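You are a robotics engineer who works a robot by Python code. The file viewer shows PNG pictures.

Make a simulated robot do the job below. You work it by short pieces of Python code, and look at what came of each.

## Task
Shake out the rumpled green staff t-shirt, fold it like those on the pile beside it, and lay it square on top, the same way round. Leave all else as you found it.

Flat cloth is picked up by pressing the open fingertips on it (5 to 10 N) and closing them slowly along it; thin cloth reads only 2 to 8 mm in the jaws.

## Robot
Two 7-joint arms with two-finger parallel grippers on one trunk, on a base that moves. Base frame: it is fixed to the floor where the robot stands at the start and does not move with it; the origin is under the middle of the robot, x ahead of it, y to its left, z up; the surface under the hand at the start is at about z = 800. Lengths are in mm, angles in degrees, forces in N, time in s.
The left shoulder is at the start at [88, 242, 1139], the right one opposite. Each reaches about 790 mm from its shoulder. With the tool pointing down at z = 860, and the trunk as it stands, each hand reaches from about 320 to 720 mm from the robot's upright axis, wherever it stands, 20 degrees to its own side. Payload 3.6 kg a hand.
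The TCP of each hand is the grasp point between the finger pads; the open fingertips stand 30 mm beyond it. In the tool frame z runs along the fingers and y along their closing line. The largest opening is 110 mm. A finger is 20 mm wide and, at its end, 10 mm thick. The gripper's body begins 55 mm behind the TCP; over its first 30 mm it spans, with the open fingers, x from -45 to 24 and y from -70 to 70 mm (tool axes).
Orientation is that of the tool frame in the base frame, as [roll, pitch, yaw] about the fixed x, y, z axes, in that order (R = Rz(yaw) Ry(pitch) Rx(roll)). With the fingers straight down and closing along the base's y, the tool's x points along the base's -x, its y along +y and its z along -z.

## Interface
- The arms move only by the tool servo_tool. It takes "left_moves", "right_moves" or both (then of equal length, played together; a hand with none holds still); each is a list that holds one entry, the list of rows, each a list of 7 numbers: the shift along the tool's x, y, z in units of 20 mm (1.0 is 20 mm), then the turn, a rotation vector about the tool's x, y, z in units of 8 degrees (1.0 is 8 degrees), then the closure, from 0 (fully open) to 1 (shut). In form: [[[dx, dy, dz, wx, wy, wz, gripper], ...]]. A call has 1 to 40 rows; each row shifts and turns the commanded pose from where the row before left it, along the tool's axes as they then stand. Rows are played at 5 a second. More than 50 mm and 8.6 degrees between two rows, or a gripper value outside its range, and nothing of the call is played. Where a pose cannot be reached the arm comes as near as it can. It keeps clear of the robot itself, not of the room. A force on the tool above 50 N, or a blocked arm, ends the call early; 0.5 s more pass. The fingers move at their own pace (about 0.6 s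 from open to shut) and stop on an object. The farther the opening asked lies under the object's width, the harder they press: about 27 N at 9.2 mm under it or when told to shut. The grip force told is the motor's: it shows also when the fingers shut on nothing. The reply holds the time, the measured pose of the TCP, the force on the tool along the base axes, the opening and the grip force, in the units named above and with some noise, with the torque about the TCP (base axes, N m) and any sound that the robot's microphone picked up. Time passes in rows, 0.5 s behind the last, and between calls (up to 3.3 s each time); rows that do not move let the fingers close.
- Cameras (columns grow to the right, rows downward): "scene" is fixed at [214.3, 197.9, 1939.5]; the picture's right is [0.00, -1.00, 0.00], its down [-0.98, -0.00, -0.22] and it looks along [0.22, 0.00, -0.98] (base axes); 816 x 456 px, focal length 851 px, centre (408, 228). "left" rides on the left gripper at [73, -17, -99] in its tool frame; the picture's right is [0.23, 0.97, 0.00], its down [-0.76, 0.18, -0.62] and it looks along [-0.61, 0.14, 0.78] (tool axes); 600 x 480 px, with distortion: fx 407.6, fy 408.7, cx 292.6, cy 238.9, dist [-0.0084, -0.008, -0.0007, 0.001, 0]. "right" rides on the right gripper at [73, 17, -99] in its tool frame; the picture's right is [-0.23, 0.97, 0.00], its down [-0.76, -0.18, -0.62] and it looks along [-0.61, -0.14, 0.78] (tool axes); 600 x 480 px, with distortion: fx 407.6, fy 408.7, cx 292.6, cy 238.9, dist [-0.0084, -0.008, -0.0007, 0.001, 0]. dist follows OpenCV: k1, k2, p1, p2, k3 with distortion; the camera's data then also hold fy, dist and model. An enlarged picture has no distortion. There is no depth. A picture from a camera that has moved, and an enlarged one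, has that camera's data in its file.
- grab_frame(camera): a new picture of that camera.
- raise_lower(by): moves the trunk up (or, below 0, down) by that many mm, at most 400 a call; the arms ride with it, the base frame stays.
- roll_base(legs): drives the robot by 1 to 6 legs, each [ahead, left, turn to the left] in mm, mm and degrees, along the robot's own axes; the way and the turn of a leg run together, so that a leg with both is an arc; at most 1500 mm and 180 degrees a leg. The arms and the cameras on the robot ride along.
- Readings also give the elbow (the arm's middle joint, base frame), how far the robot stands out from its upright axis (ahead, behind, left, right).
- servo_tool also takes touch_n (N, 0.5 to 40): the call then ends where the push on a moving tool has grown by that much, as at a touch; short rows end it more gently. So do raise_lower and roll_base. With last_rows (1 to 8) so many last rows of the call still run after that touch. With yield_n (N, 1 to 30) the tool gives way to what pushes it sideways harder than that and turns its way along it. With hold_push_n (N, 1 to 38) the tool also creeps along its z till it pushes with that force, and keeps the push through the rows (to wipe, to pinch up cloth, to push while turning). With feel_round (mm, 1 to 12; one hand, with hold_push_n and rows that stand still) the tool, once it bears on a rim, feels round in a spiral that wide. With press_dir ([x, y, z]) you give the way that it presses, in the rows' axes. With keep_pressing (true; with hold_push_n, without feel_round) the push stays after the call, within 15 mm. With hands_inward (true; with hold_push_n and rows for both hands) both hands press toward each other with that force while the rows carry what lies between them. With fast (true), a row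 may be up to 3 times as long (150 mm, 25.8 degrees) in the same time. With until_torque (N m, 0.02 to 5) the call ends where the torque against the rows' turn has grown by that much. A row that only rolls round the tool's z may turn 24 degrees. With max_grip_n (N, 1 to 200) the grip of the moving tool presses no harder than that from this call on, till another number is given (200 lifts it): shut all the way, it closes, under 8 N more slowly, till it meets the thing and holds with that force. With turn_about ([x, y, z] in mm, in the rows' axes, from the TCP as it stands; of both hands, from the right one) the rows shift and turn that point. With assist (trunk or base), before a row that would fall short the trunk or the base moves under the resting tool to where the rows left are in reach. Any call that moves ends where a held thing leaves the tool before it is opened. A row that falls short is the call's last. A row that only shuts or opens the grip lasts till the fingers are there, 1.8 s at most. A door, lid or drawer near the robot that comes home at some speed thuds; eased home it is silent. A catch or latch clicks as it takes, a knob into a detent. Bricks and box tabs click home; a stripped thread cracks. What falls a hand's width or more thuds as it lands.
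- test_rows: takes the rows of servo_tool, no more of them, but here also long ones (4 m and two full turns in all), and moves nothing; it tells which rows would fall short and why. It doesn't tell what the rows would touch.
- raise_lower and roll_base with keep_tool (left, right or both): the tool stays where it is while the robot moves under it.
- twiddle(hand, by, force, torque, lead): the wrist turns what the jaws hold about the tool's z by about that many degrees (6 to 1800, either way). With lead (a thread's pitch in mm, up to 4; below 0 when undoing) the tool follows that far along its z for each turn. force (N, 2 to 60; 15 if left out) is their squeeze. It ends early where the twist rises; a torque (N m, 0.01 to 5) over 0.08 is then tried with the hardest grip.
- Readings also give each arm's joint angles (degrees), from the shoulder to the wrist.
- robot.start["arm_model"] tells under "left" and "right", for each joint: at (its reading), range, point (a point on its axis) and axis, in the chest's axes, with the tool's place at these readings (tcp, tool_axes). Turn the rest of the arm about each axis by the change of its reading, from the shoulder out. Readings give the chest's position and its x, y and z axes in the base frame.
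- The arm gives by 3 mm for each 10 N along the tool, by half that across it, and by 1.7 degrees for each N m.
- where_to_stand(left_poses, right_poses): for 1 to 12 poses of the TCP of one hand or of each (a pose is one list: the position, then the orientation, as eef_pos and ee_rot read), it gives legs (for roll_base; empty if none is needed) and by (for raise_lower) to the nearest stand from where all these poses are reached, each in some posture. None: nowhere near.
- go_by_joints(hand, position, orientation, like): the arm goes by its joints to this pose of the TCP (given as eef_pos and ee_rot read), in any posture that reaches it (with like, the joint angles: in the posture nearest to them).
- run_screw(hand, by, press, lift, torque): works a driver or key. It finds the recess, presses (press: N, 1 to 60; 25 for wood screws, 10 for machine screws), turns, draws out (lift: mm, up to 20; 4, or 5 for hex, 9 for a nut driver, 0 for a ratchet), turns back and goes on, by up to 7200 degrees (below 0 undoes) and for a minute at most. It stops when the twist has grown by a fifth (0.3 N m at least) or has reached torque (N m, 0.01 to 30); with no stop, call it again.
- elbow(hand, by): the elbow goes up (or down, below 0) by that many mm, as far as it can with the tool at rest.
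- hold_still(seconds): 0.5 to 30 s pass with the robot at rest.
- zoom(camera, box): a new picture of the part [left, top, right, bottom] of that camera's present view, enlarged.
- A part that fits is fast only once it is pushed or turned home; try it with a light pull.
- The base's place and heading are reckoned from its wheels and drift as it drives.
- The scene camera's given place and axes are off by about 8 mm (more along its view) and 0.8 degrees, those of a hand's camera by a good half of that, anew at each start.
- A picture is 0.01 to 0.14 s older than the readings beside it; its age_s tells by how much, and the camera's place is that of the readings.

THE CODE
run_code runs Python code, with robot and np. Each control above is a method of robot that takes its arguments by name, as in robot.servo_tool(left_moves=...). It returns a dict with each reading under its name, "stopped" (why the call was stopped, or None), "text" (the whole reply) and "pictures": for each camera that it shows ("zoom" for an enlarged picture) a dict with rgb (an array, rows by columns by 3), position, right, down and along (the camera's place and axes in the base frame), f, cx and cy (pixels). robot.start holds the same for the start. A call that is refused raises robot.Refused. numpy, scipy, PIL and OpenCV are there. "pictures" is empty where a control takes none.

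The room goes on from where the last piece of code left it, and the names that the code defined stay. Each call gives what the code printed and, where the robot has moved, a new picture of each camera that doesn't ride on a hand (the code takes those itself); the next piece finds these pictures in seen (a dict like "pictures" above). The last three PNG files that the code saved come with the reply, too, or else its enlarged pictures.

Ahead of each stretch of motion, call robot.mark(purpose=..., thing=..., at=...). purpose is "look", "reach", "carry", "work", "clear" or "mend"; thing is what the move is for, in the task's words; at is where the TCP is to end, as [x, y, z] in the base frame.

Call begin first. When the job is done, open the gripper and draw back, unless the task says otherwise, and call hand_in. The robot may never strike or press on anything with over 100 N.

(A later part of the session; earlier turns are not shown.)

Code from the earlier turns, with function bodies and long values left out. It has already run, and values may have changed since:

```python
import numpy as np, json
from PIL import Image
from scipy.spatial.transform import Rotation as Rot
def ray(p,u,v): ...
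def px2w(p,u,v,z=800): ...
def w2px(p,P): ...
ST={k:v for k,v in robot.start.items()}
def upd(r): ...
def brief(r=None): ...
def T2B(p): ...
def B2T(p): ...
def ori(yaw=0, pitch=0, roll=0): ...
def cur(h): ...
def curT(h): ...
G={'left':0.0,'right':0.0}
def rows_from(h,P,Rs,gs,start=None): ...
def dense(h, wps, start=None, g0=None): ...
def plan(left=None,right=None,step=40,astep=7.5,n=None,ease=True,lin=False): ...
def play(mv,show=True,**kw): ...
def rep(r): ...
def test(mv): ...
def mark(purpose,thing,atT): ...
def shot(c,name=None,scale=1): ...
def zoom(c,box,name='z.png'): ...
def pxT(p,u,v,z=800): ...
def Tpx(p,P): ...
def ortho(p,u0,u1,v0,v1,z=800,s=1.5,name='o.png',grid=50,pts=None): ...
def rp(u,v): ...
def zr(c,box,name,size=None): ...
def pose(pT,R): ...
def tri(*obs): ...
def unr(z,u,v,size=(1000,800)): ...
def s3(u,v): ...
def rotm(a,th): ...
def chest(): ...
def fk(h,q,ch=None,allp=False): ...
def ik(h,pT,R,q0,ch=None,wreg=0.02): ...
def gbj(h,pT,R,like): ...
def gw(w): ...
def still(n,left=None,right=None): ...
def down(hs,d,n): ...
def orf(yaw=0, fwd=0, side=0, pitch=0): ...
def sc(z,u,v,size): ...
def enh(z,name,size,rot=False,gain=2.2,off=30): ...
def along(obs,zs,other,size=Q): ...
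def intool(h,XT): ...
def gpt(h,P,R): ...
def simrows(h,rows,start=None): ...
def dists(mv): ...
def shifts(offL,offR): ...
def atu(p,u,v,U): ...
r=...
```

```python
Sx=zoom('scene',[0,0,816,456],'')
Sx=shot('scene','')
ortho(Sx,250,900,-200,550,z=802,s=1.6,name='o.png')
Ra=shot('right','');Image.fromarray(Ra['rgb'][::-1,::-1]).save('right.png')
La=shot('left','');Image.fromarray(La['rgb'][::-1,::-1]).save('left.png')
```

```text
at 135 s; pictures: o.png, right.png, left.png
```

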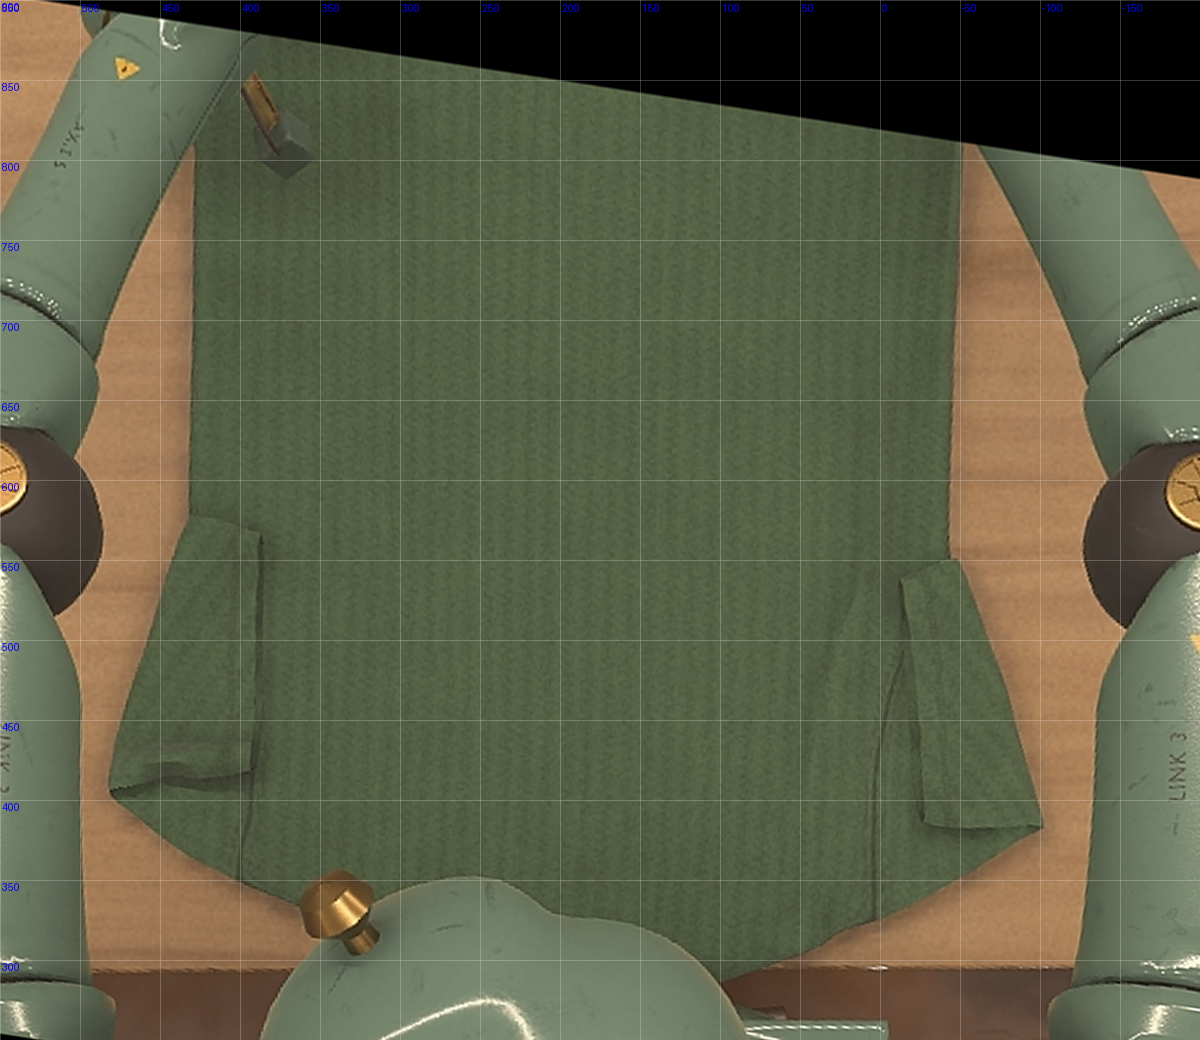

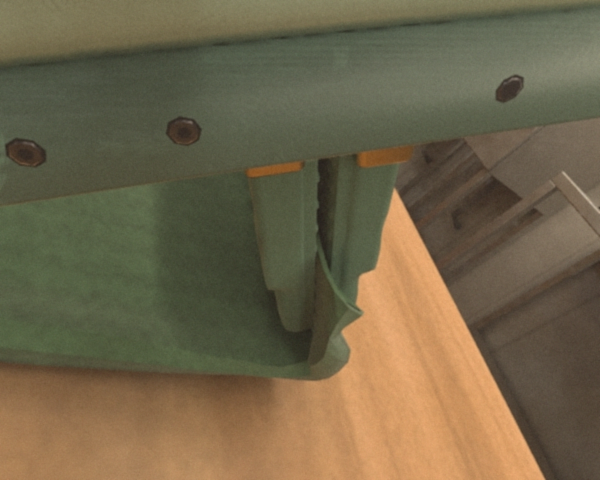

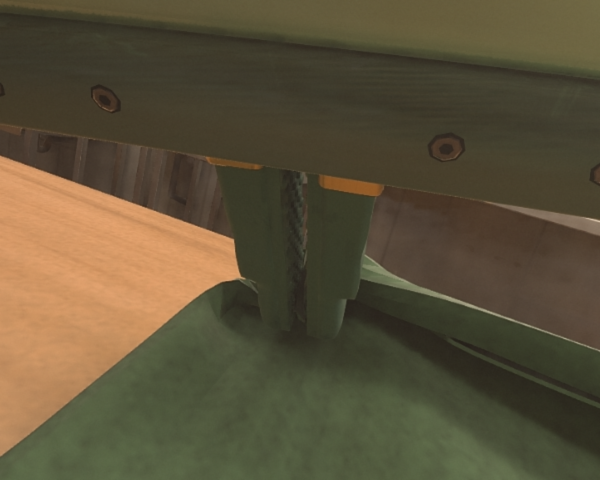

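```python
def baseT():
    b=ST['robot x, y, heading']; p=B2T([b[0],b[1],0]); return p[0],p[1],b[2]-9
def virt(pT,R,stand):
    # pose that the present base would need, to equal (pT,R) seen from stand
    u,v,ps=baseT(); Q=Rot.from_euler('z',ps-stand[2],degrees=True)
    return Q.apply(np.array(pT,float)-[stand[0],stand[1],0])+[u,v,0], Q*R
def tlong(stand,left=None,right=None,step=60):
    W={}
    for h,w in(('left',left),('right',right)):
        if w: W[h]=[virt(a[0],a[1],stand) for a in w]
    mv={}
    for h,w in W.items():
        mv[h+'_moves']=[rows_from(h,[T2B(a[0]) for a in w],[a[1] for a in w],[G[h]]*len(w))]
    return robot.test_rows(**mv)['text']
print(baseT())
import itertools
for stand in [(140,-40,25),(150,-60,35),(140,-100,35),(160,-100,40),(120,-20,30),(160,-150,45)]:
  far=[([900,-29,866],orf(90,35)),([915,50,920],orf(40,38)),([925,143,850],orf(-10,40))]
  print(stand,'FAR',tlong(stand,right=far)[:150])
  for cu in (430,520):
    near=[([cu+60,150,950],orf(-60,0,-10)),([cu,-35,900],orf(-90,-10,-20)),([cu,-35,835],orf(-90,-10,-20)),([cu+15,120,900],orf(-90,0,-10)),([cu+30,280,850],orf(-90,0,0))]
    print('   near',cu,tlong(stand,left=near)[:150])
```

```text
(np.float64(97.97181269276788), np.float64(176.8511631787962), 0.0)
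(140, -40, 25) FAR right hand would fall short: row 3 (row 3: the arm is stretched; short by 31.0 mm and 13.0 degrees; the last pose is in reach with the trunk moved by 
   near 430 every row is in reach
   near 520 every row is in reach
(150, -60, 35) FAR every row is in reach
   near 430 every row is in reach
   near 520 every row is in reach
(140, -100, 35) FAR right hand would fall short: row 3 (row 3: the arm is stretched; short by 21.0 mm and 8.0 degrees; the last pose is in reach with the trunk moved by -
   near 430 every row is in reach
   near 520 every row is in reach
(160, -100, 40) FAR every row is in reach
   near 430 every row is in reach
   near 520 every row is in reach
(120, -20, 30) FAR right hand would fall short: row 3 (row 3: the arm is stretched; short by 5.0 mm and 2.0 degrees; the last pose is in reach with the trunk moved by -1
   near 430 every row is in reach
   near 520 every row is in reach
(160, -150, 45) FAR every row is in reach
   near 430 every row is in reach
   near 520 every row is in reach
at 135 s; pictures: scene
```

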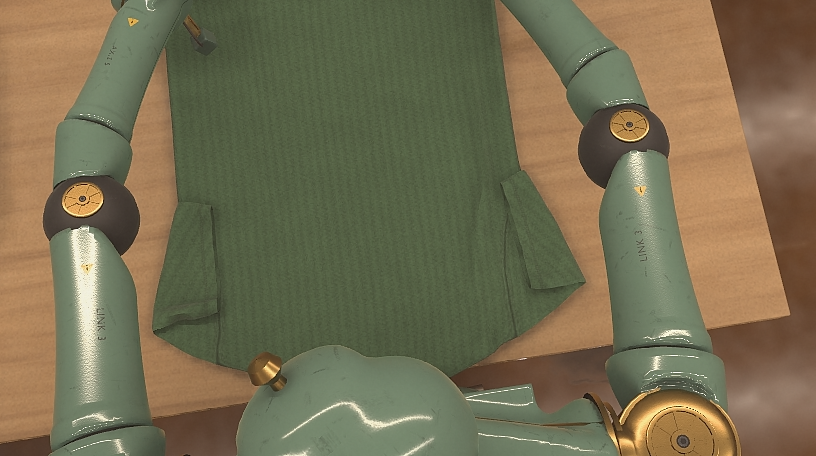

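```python
for stand in [(150,-60,35),(150,-20,30),(160,20,25),(170,60,20),(180,100,15),(150,-100,38)]:
  for sd,fw in((0,0),(-12,0),(-20,-10)):
    far=[([907,-29,866],orf(90,35))]*3+[([915,50,920],orf(40,38)),([925,143,850],orf(-10,40))]
    cu=428
    near=[([cu+90,200,950],orf(-40,0,-10)),([cu,-35,900],orf(-90,fw,sd)),([cu,-35,835],orf(-90,fw,sd)),([cu+15,120,900],orf(-90,0,sd/2)),([cu+30,280,850],orf(-90,0,0))]
    print(stand,sd,fw,tlong(stand,left=near,right=far).replace('\n',' | ')[:230])
```

```text
(150, -60, 35) 0 0 every row is in reach
(150, -60, 35) -12 0 every row is in reach
(150, -60, 35) -20 -10 every row is in reach
(150, -20, 30) 0 0 every row is in reach
(150, -20, 30) -12 0 every row is in reach
(150, -20, 30) -20 -10 every row is in reach
(160, 20, 25) 0 0 every row is in reach
(160, 20, 25) -12 0 every row is in reach
(160, 20, 25) -20 -10 every row is in reach
(170, 60, 20) 0 0 left hand would fall short: row 2, 3 (row 2: joint 2 at its end (1 is at the shoulder); short by 11.0 mm and 2.0 degrees; another posture of the arm reaches the last pose; with assist the robot looks for a place from which the row
(170, 60, 20) -12 0 left hand would fall short: row 2 (row 2: the arm would meet the robot's body; short by 35.0 mm and 7.0 degrees; another posture of the arm reaches the last pose; with assist the robot looks for a place from which the rows are in 
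(170, 60, 20) -20 -10 every row is in reach
(180, 100, 15) 0 0 left hand would fall short: row 2, 3, 4, 5 (row 2: joint 2 at its end (1 is at the shoulder); short by 28.0 mm and 6.0 degrees; another posture of the arm reaches the last pose; with assist the robot looks for a place from which t
(180, 100, 15) -12 0 left hand would fall short: row 2, 4, 5 (row 2: the arm would meet the robot's body; short by 51.0 mm and 10.0 degrees; another posture of the arm reaches the last pose; with assist the robot looks for a place from which the rows 
(180, 100, 15) -20 -10 left hand would fall short: row 4, 5 (row 4: the arm would meet the robot's body; short by 62.0 mm and 5.0 degrees; another posture of the arm reaches the last pose; with assist the robot looks for a place from which the rows are 
(150, -100, 38) 0 0 every row is in reach
(150, -100, 38) -12 0 every row is in reach
(150, -100, 38) -20 -10 every row is in reach
at 135 s; pictures: scene
```

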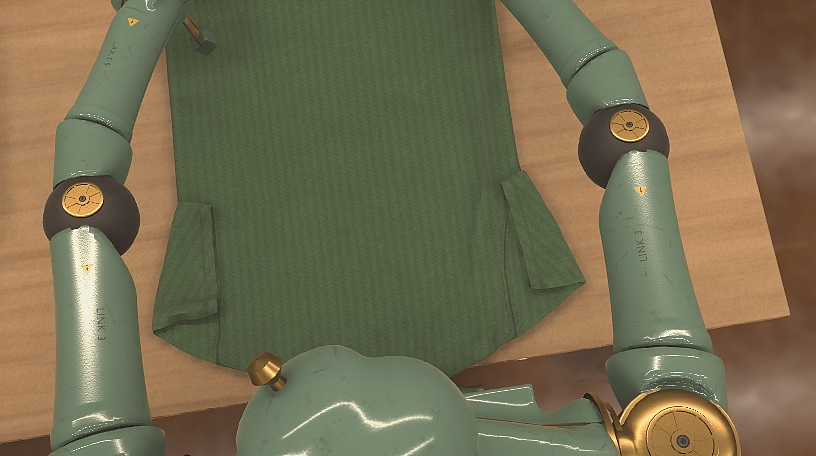

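```python
c=curT('left')
mv=plan(left=[([c[0],c[1]+4,842],orf(10,40,0))],step=14); t=test(mv)
mark('clear','left hem corner of the t-shirt',[800,380,960])
r=play(mv,show=False)
r=play(still(2,left=gw(60)),show=False)
La=shot('left','');Image.fromarray(La['rgb'][::-1,::-1]).save('left0.png')
mv=plan(left=[([c[0]-12,c[1]+4,885],orf(10,37,0)),([800,380,960],orf(-5,15,0))],step=30)
r=play(mv)
Lb=shot('left','');Image.fromarray(Lb['rgb'][::-1,::-1]).resize((1000,800),Image.LANCZOS).save('left.png')
ortho(Lb,780,1050,220,520,z=802,s=3,name='o.png')
```

```text
2 rows: every row is in reach
t 148.3 stopped: None
  left T [800.9 379.2 959.7] rot [178.8, 15.0, -176.0] F [0.7, 0.2, 0.3] w 60.5 gf 0.1 J [102.9, 20.1, -95.4, 50.0, 113.1, -88.9, 52.3] elT [ 486.6  496.9 1153.1]
  right T [881.4 -29.8 866.1] rot [-140.1, -0.1, -81.0] F [0.3, 0.0, -0.4] w 3.1 gf 8.8 J [88.6, 12.2, -92.9, 33.0, 79.8, -47.8, -45.1] elT [ 486.7 -103.4 1078. ]
  > left joints allow a turn about the tool's z of: [220.0, -130.0]
at 148 s; pictures: scene, left0.png, left.png, o.png
```

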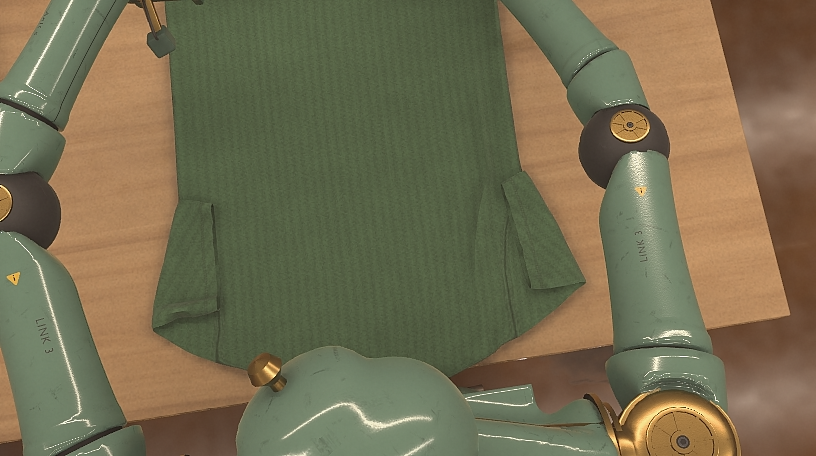

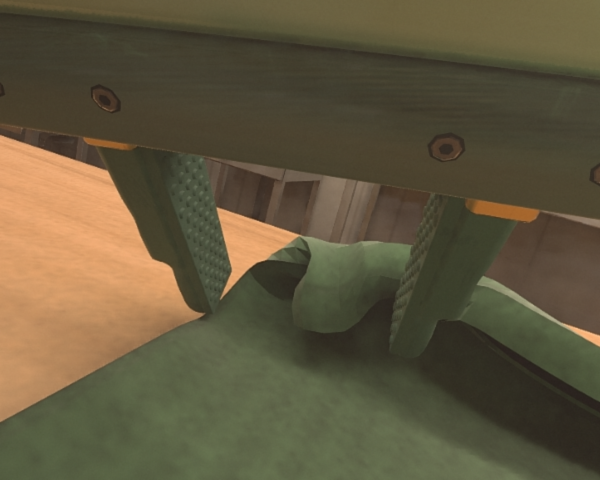

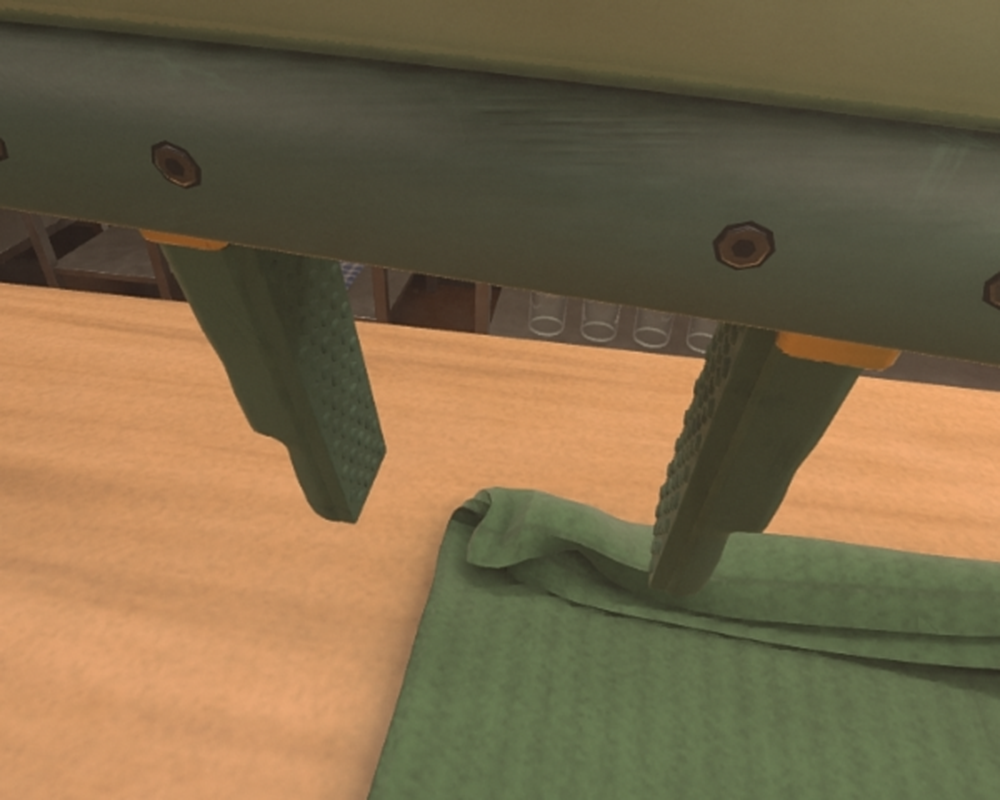

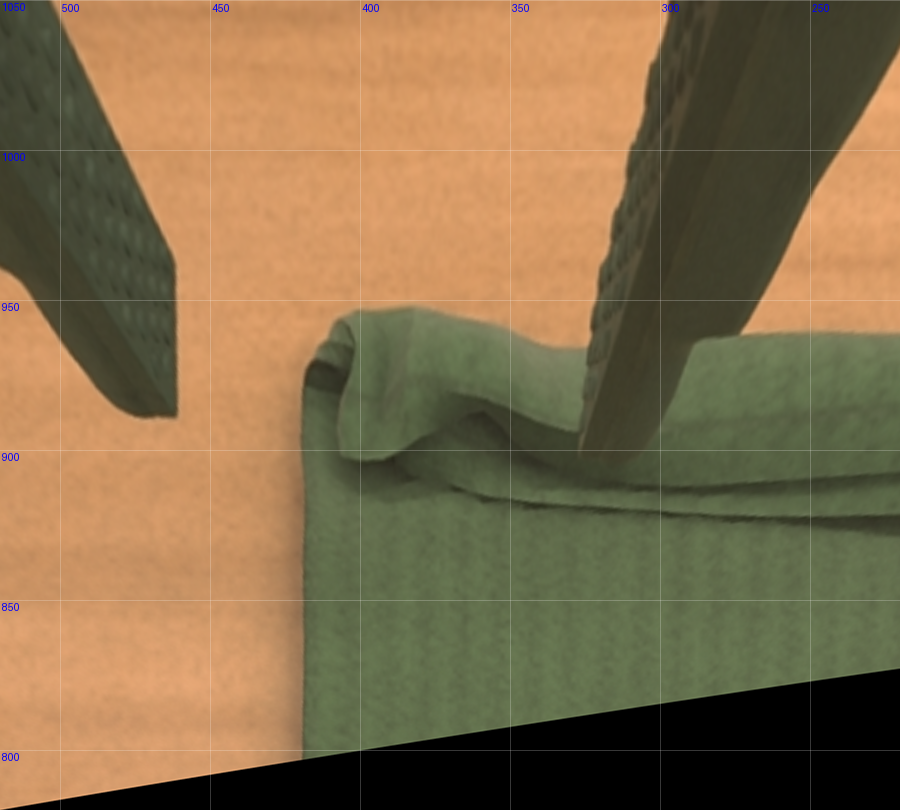

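```python
ortho(Lb,780,1050,-50,480,z=805,s=2.2,name='o.png')
z=zr('left',[0,40,340,240],'z1.png',(1200,960))
Ra=shot('right','');Image.fromarray(Ra['rgb'][::-1,::-1]).resize((900,720),Image.LANCZOS).save('right.png')
for U in(940,970):
  for pit in(30,45):
    r=robot.where_to_stand(left_poses=[pose([U,375,835],ori(0,pit))]); print(U,pit,r['text'].replace('\n',' '))
```

```text
940 30 legs: [[75.0, 0.0, 0.0], [0.0, 0.0, -30.0]] by: 0.0
940 45 legs: [[75.0, 0.0, 0.0], [0.0, 0.0, -30.0]] by: 0.0
970 30 legs: [[75.0, 75.0, 0.0], [0.0, 0.0, -60.0]] by: 0.0
970 45 legs: [[75.0, 0.0, 0.0], [0.0, 0.0, -30.0]] by: 0.0
at 148 s; pictures: scene, o.png, z1.png, right.png
```

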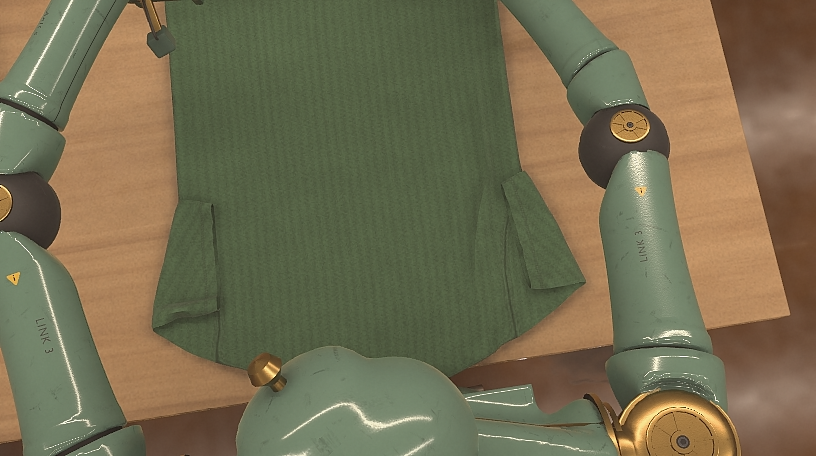

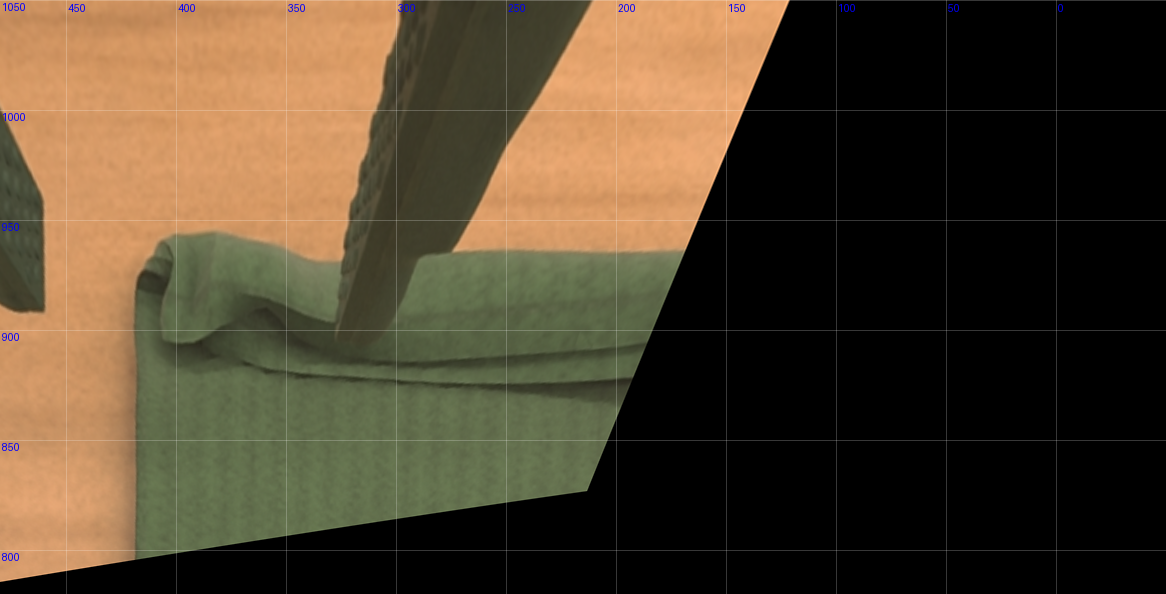

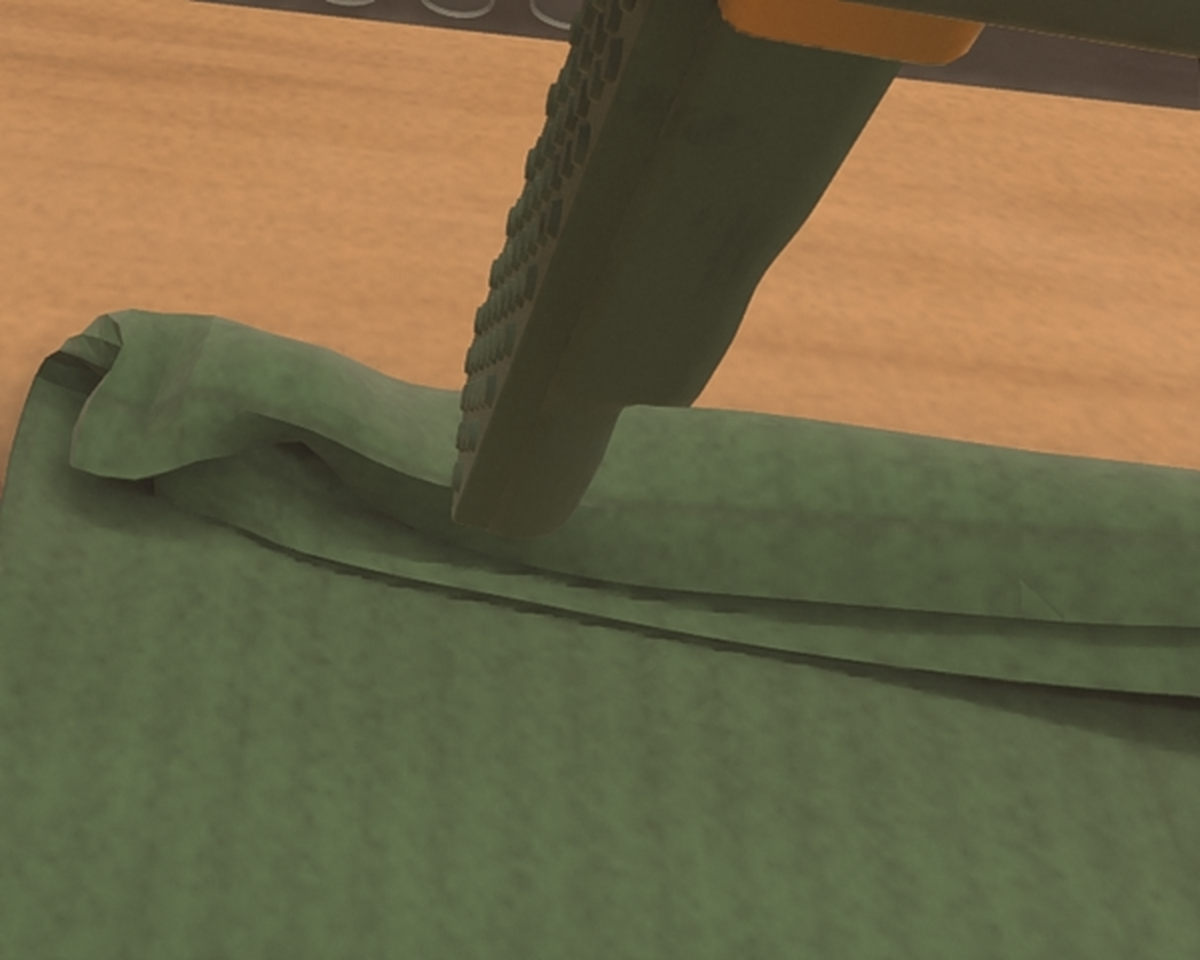

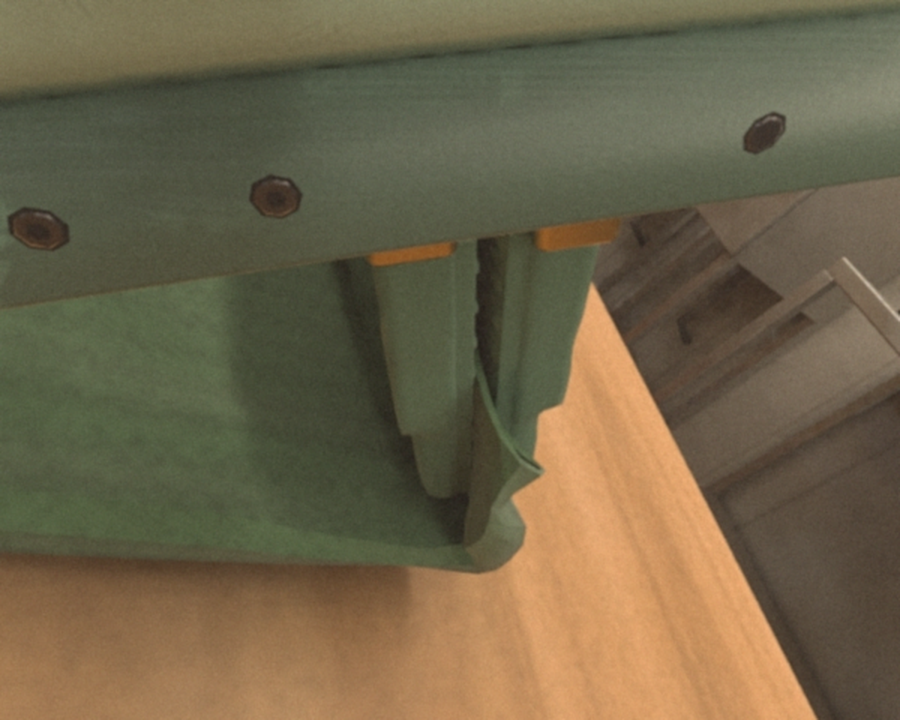

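```python
mark('work','hem of the t-shirt (smooth it out)',[801,379,960])
r=upd(robot.roll_base(legs=[[105,0,0]],keep_tool='both')); rep(r); print(baseT(),B2T(r['chest position']),r['stands out'])
```

```text
t 151.1 stopped: None
  left T [805.6 378.6 959.5] rot [178.8, 15.2, -175.9] F [0.5, 0.1, 0.1] w 60.5 gf 0.0 J [106.9, 38.2, -99.4, 90.6, 109.0, -89.5, 75.7] elT [ 554.5  586.6 1168.9]
  right T [885.7 -29.8 866.3] rot [-140.2, -0.3, -81.0] F [0.2, -0.1, -0.5] w 3.1 gf 8.3 J [90.4, 34.4, -98.6, 82.1, 62.4, -61.8, -6.9] elT [ 560.7 -219.4 1092.1]
(np.float64(202.0551369047059), np.float64(174.94548193771843), 0.1999999999999993) [ 273.1  175.2 1148. ] [700.0, 310.0, 480.0, 470.0]
at 151 s; pictures: scene
```

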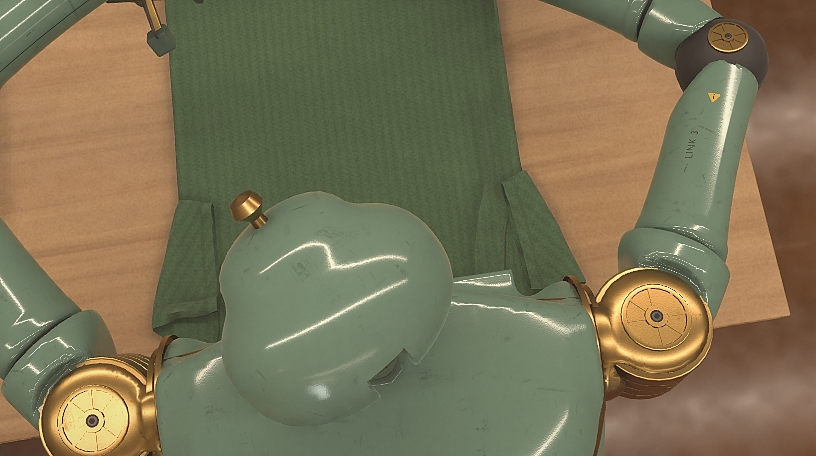

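```python
def low(R,w):
    c=np.array([[sx*10,sy*(w/2+10),30] for sx in(-1,1) for sy in(-1,1)]); o=B2T(R.apply(c)); return o[:,2].min()
def tcp(u,v,ztip,R,w=0):
    # TCP such that the middle of the fingertips is over (u,v) and their lowest point at ztip
    o=B2T(R.apply([0,0,30])); return np.array([u-o[0],v-o[1],ztip-low(R,w)])
R0=orf(-5,15,-5)
mv=plan(left=[(tcp(835,260,890,R0),R0,gw(20)),(tcp(848,190,818,R0,6),R0,gw(6))],step=35); t=test(mv)
mark('reach','hem of the t-shirt (smooth it out)',tcp(848,190,806,R0,6))
r=play(mv)
La=shot('left','');Image.fromarray(La['rgb'][::-1,::-1]).resize((900,720),Image.LANCZOS).save('left0.png')
r=play(down(['left'],24,12),touch_n=2.5)
print('tip z',curT('left')[2]+low(cur('left')[1],6))
La=shot('left','');Image.fromarray(La['rgb'][::-1,::-1]).resize((900,720),Image.LANCZOS).save('left.png')
```

```text
8 rows: every row is in reach
t 153.7 stopped: None
  left T [840.  192.3 849.9] rot [-176.4, 15.3, -175.0] F [0.3, 0.0, 0.3] w 6.5 gf 0.0 J [92.2, 5.8, -98.1, 59.0, 98.9, -77.6, 74.9] elT [ 601.8  419.1 1094.1]
  right T [885.9 -29.9 866.2] rot [-140.2, -0.3, -81.0] F [-0.2, 0.1, -0.3] w 3.1 gf 8.9 J [90.4, 34.4, -98.6, 82.0, 62.4, -61.8, -7.0] elT [ 560.7 -219.4 1092.1]
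  > left joints allow a turn about the tool's z of: [240.0, -100.0]
t 156.3 stopped: stopped in row 10 (left hand): the force on the tool changed by as much as was asked; the commanded pose now lies on the row's line, as far along as the tool got
  left T [840.8 192.2 835.4] rot [-176.5, 15.2, -175.0] F [0.1, -0.1, 0.7] w 6.5 gf 0.0 J [90.5, 5.0, -98.1, 57.0, 97.6, -76.2, 73.6] elT [ 600.2  414.3 1085.1]
  right T [885.8 -29.8 866.2] rot [-140.2, -0.3, -81.0] F [0.1, -0.1, -0.3] w 3.1 gf 8.4 J [90.4, 34.4, -98.6, 82.0, 62.4, -61.8, -6.9] elT [ 560.7 -219.4 1092.1]
  > left joints allow a turn about the tool's z of: [240.0, -100.0]
  > stopped in row 10 (left hand): the force on the tool changed by as much as was asked; the commanded pose now lies on the row's line, as far along as the tool got
tip z 803.1157448690849
at 156 s; pictures: scene, left0.png, left.png
```

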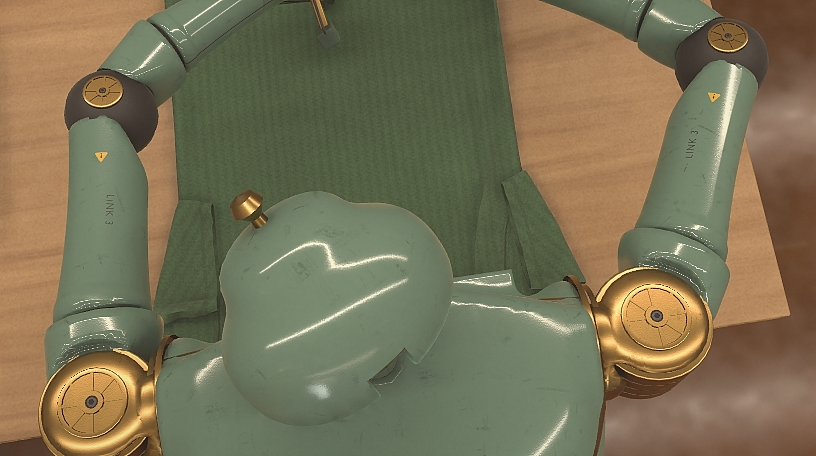

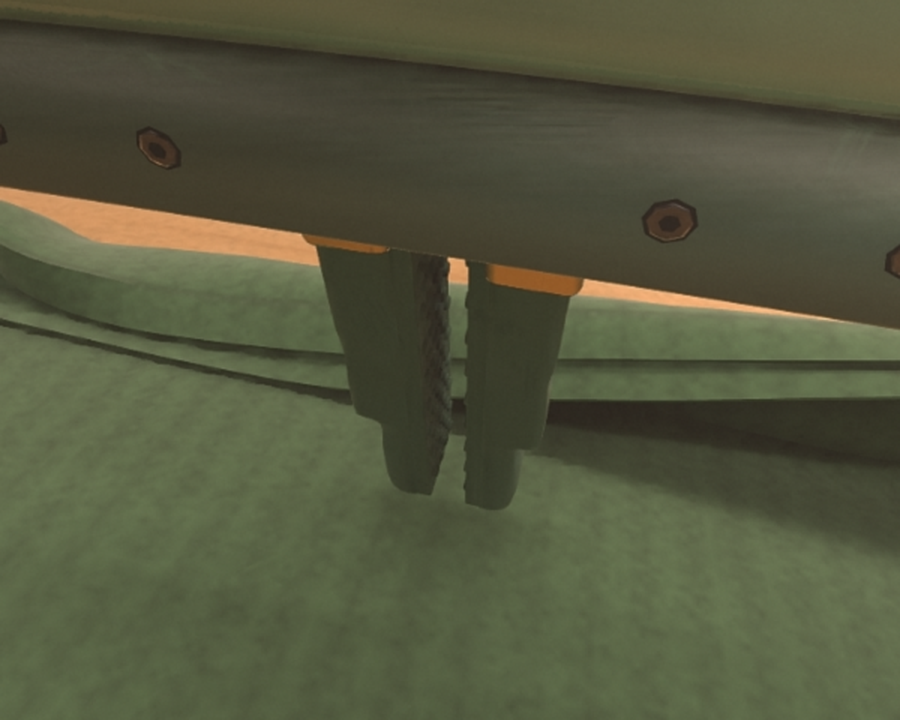

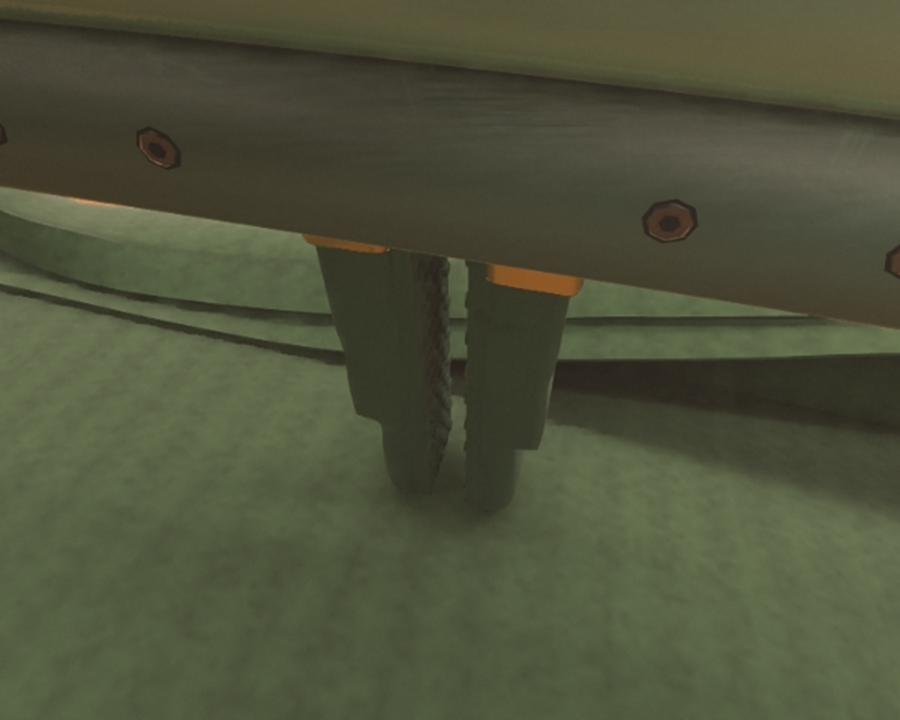

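```python
Ra_=orf(-8,18,-7);Rb=orf(-14,34,-14);Rc=orf(-5,34,-5);Rd=orf(0,32,0)
w=[(tcp(858,190,808,R0,6),R0),(tcp(900,192,808,Ra_,6),Ra_),(tcp(955,205,808,Rb,6),Rb)]
w2=[(tcp(962,300,808,Rc,6),Rc),(tcp(965,400,809,Rd,6),Rd)]
t=test(plan(left=w+w2,step=16,astep=4))
if 'every row' in t['text']:
    mark('work','hem of the t-shirt (smooth it out)',w2[-1][0])
    r=play(plan(left=w,step=16,astep=4))
    La=shot('left','');Image.fromarray(La['rgb'][::-1,::-1]).resize((900,720),Image.LANCZOS).save('left.png')
    Ra=shot('right','');Image.fromarray(Ra['rgb'][::-1,::-1]).resize((900,720),Image.LANCZOS).save('right.png')
```

```text
21 rows: every row is in reach
t 158.5 stopped: None
  left T [937.5 210.6 838.9] rot [-172.5, 35.7, -178.5] F [0.3, -0.3, 0.0] w 6.5 gf 0.1 J [86.5, 2.6, -94.7, 40.0, 81.2, -49.0, 50.6] elT [ 594.9  401.  1065.9]
  right T [886.  -29.9 866.1] rot [-140.2, -0.3, -81.0] F [0.3, 0.0, -0.4] w 3.1 gf 8.7 J [90.4, 34.4, -98.6, 82.0, 62.4, -61.8, -6.9] elT [ 560.7 -219.4 1092.1]
  > left joints allow a turn about the tool's z of: [220.0, -120.0]
at 159 s; pictures: scene, left.png, right.png
```

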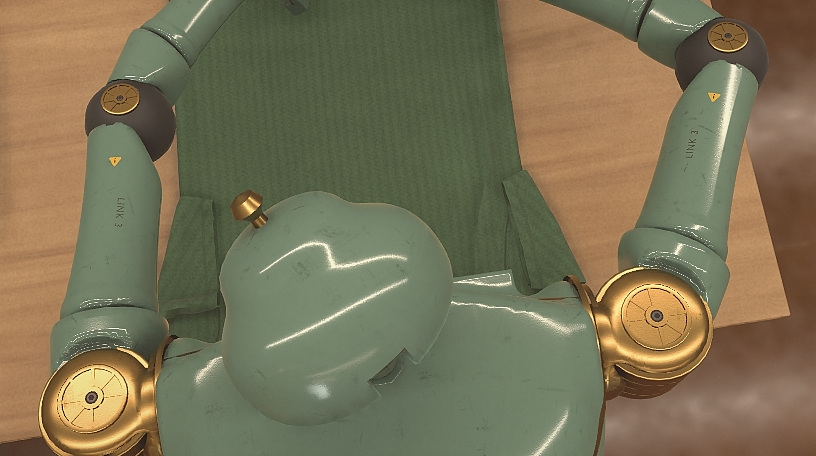

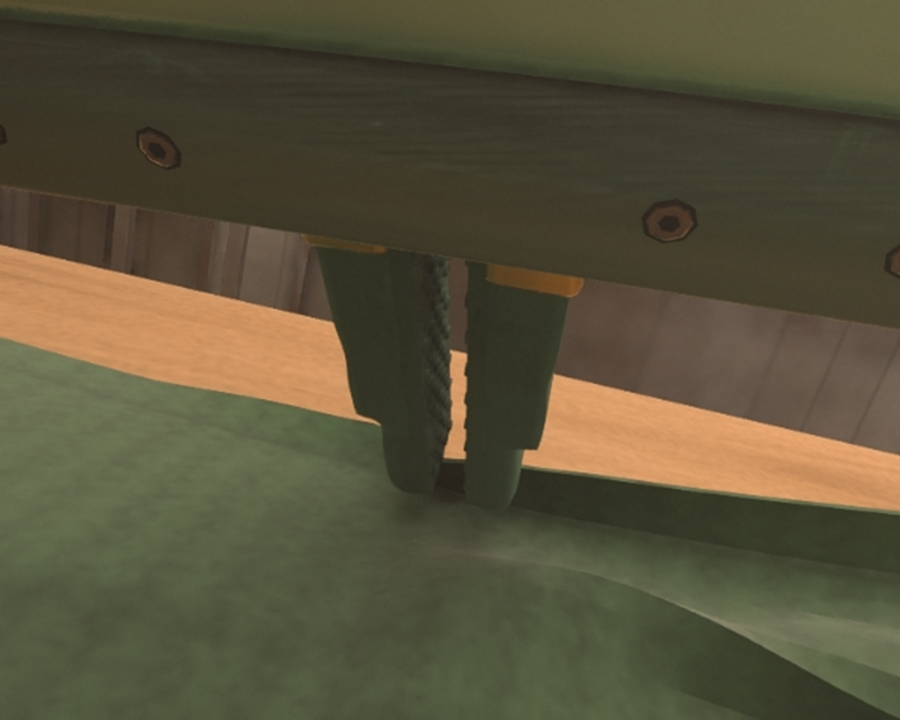

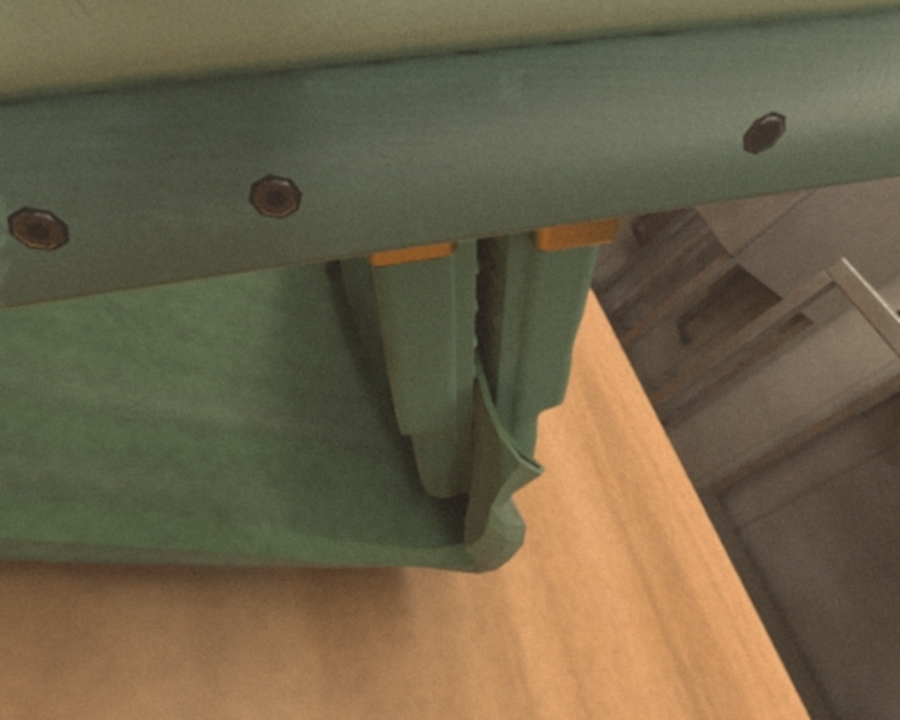

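```python
def tcp_f(u,v,ztip,R,w,s):
    # TCP such that the tip of finger s (+1/-1 along tool y) is over (u,v), lowest point at ztip
    o=B2T(R.apply([0,s*(w/2+5),30])); return np.array([u-o[0],v-o[1],ztip-low(R,w)])
Rr1=orf(90,25);Rr2=orf(90,38)
rw=[(tcp_f(912,-31,812,Rr1,3,1),Rr1,1.0)]
rw2=[(tcp_f(922,-31,810,Rr1,30,1),Rr1,gw(30)),(tcp_f(940,-31,810,orf(90,33),45,1),orf(90,33),gw(45)),(tcp_f(960,-31,810,Rr2,45,1),Rr2,gw(45))]
Rl=orf(0,12,0)
lw=[([915,222,880],orf(-10,30,-10)),([810,270,985],Rl,gw(60))]
t=test(plan(right=rw+rw2,step=14,astep=4))
if 'every row' in t['text']:
    mark('work','right hem corner of the t-shirt (lay it flat)',rw2[-1][0])
    r=play(plan(left=lw,right=[((curT('right')+rw[0][0])/2,orf(90,33),1.0)]+rw,step=35,astep=5))
    r=play(plan(right=rw2,step=10,astep=4))
    Lb=shot('left','');Image.fromarray(Lb['rgb'][::-1,::-1]).resize((900,720),Image.LANCZOS).save('left.png')
    Ra=shot('right','');Image.fromarray(Ra['rgb'][::-1,::-1]).resize((900,720),Image.LANCZOS).save('right.png')
    ortho(Lb,780,1050,-80,480,z=804,s=2.2,name='o.png')
```

```text
10 rows: every row is in reach
t 160.8 stopped: None
  left T [809.9 270.8 983.9] rot [-179.8, 12.3, -170.8] F [0.2, 0.0, 0.3] w 59.9 gf 0.1 J [109.0, 20.8, -98.5, 79.7, 116.9, -95.2, 88.3] elT [ 591.5  500.8 1185. ]
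  right T [904.6 -31.  844.1] rot [-154.7, 0.0, -80.8] F [0.0, -0.4, 0.8] w 3.1 gf 8.6 J [90.2, 25.1, -96.7, 60.7, 87.3, -65.8, -28.5] elT [ 581.  -172.9 1088.9]
  > left joints allow a turn about the tool's z of: [270.0, -110.0]
  > right joints allow a turn about the tool's z of: [200.0, -140.0]
t 162.5 stopped: None
  left T [809.6 270.8 984.3] rot [-179.8, 12.3, -170.8] F [0.6, 0.1, 0.5] w 59.9 gf 0.1 J [109.0, 20.8, -98.5, 79.6, 117.0, -95.2, 88.3] elT [ 591.4  499.6 1185.1]
  right T [963.  -30.5 853.9] rot [-142.6, 0.3, -81.2] F [-0.8, -0.6, 1.8] w 44.8 gf 0.1 J [88.4, 18.6, -95.2, 46.6, 76.8, -51.7, -34.5] elT [ 589.6 -138.7 1078.1]
  > right joints allow a turn about the tool's z of: [210.0, -140.0]
at 163 s; pictures: scene, left.png, right.png, o.png
```

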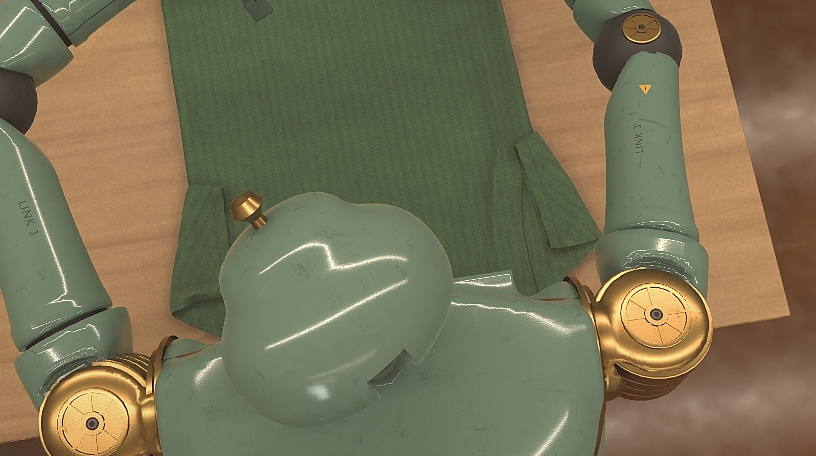

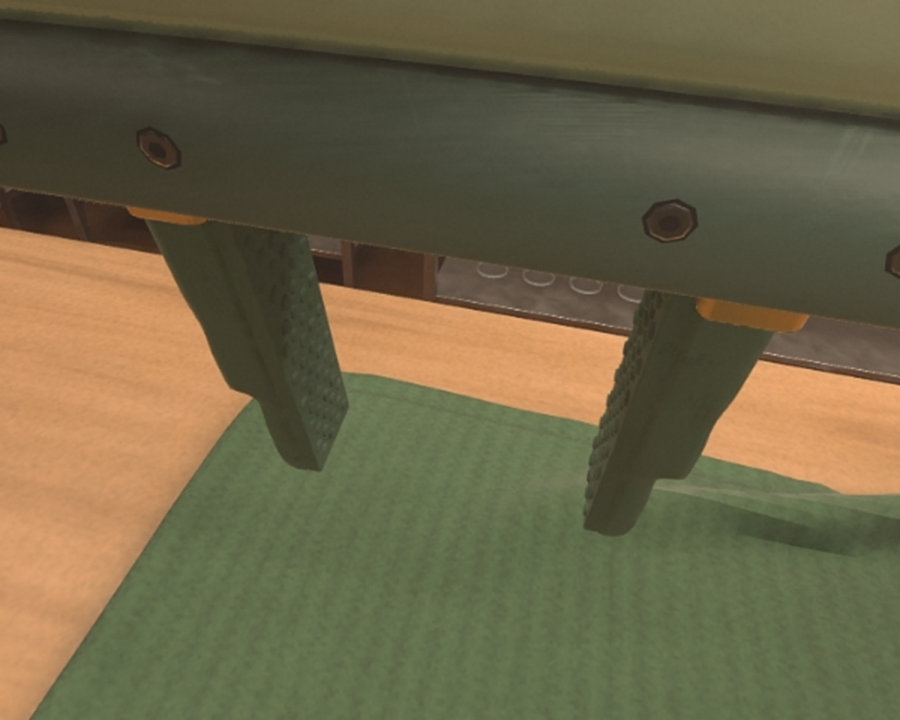

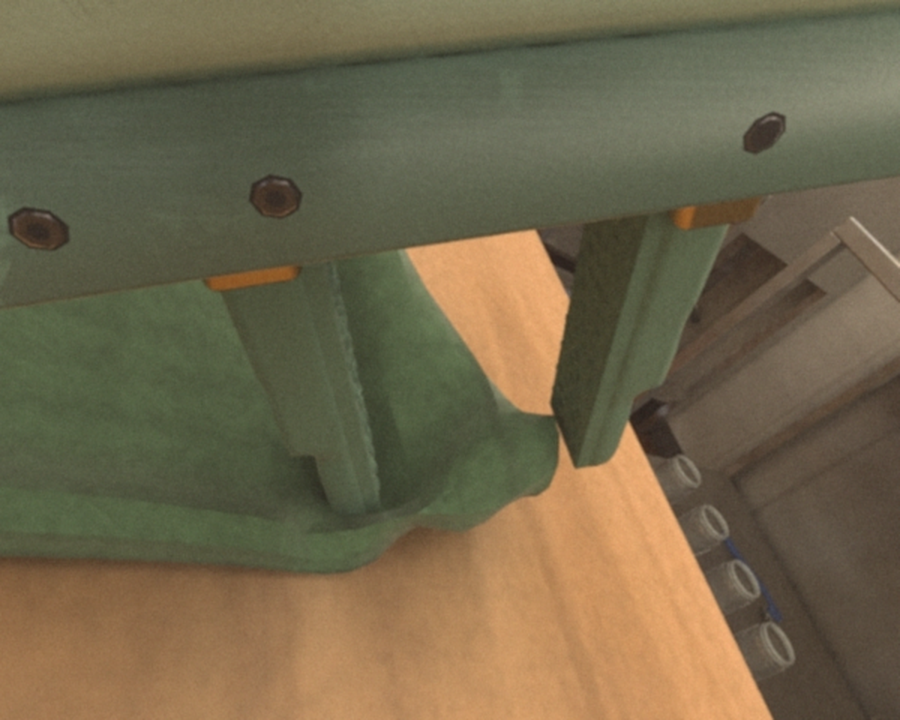

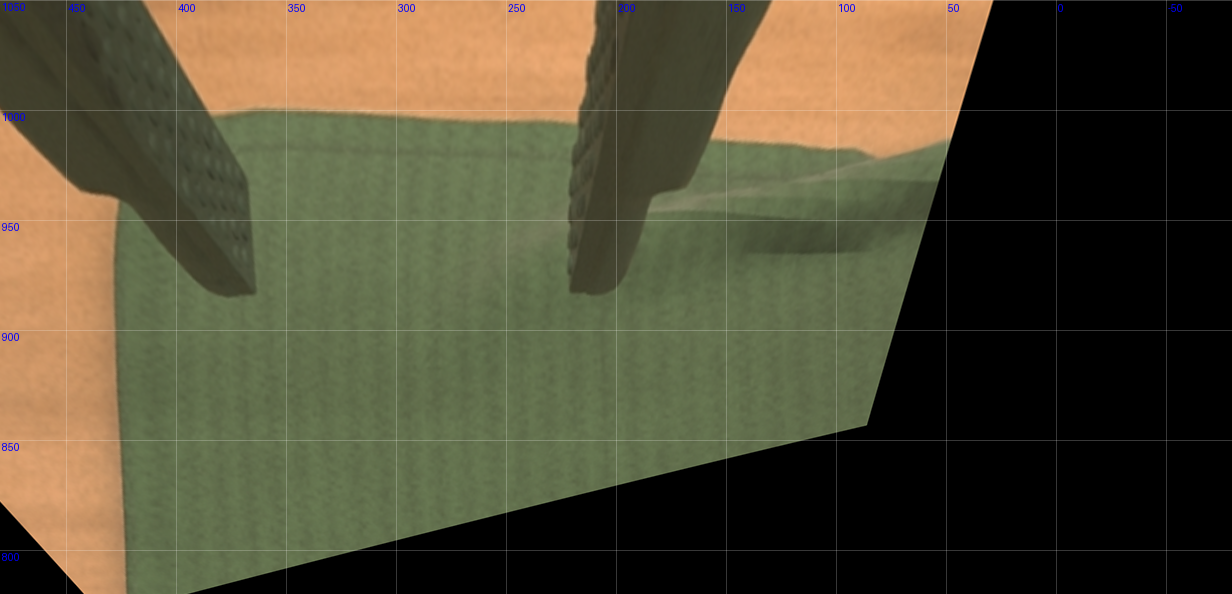

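```python
c=curT('right')
rw=[(c+[-3,0,35],orf(85,35),gw(50)),([850,-20,985],orf(15,15),gw(60))]
mark('clear','right hem corner of the t-shirt',[850,-20,985])
r=play(plan(right=rw,step=35))
Rb_=shot('right','');Image.fromarray(Rb_['rgb'][::-1,::-1]).resize((900,720),Image.LANCZOS).save('right.png')
Lb=shot('left','');Sx=shot('scene','')
ortho(Rb_,780,1080,-150,250,z=804,s=2.6,name='o2.png')
ortho(Sx,250,900,-200,550,z=802,s=1.6,name='o.png')
```

```text
t 165.5 stopped: None
  left T [809.9 270.6 984. ] rot [-179.8, 12.3, -170.8] F [0.6, -0.3, 0.0] w 59.9 gf 0.1 J [109.0, 20.8, -98.5, 79.6, 117.0, -95.3, 88.3] elT [ 591.4  499.6 1185.1]
  right T [850.3 -20.4 983.5] rot [-175.7, 14.7, -155.6] F [0.6, -0.4, -0.1] w 59.8 gf 0.1 J [107.1, 30.5, -96.8, 75.5, 112.7, -92.5, 58.7] elT [ 573.8 -200.  1174.2]
  > right joints allow a turn about the tool's z of: [120.0, -230.0]
at 165 s; pictures: scene, right.png, o2.png, o.png
```

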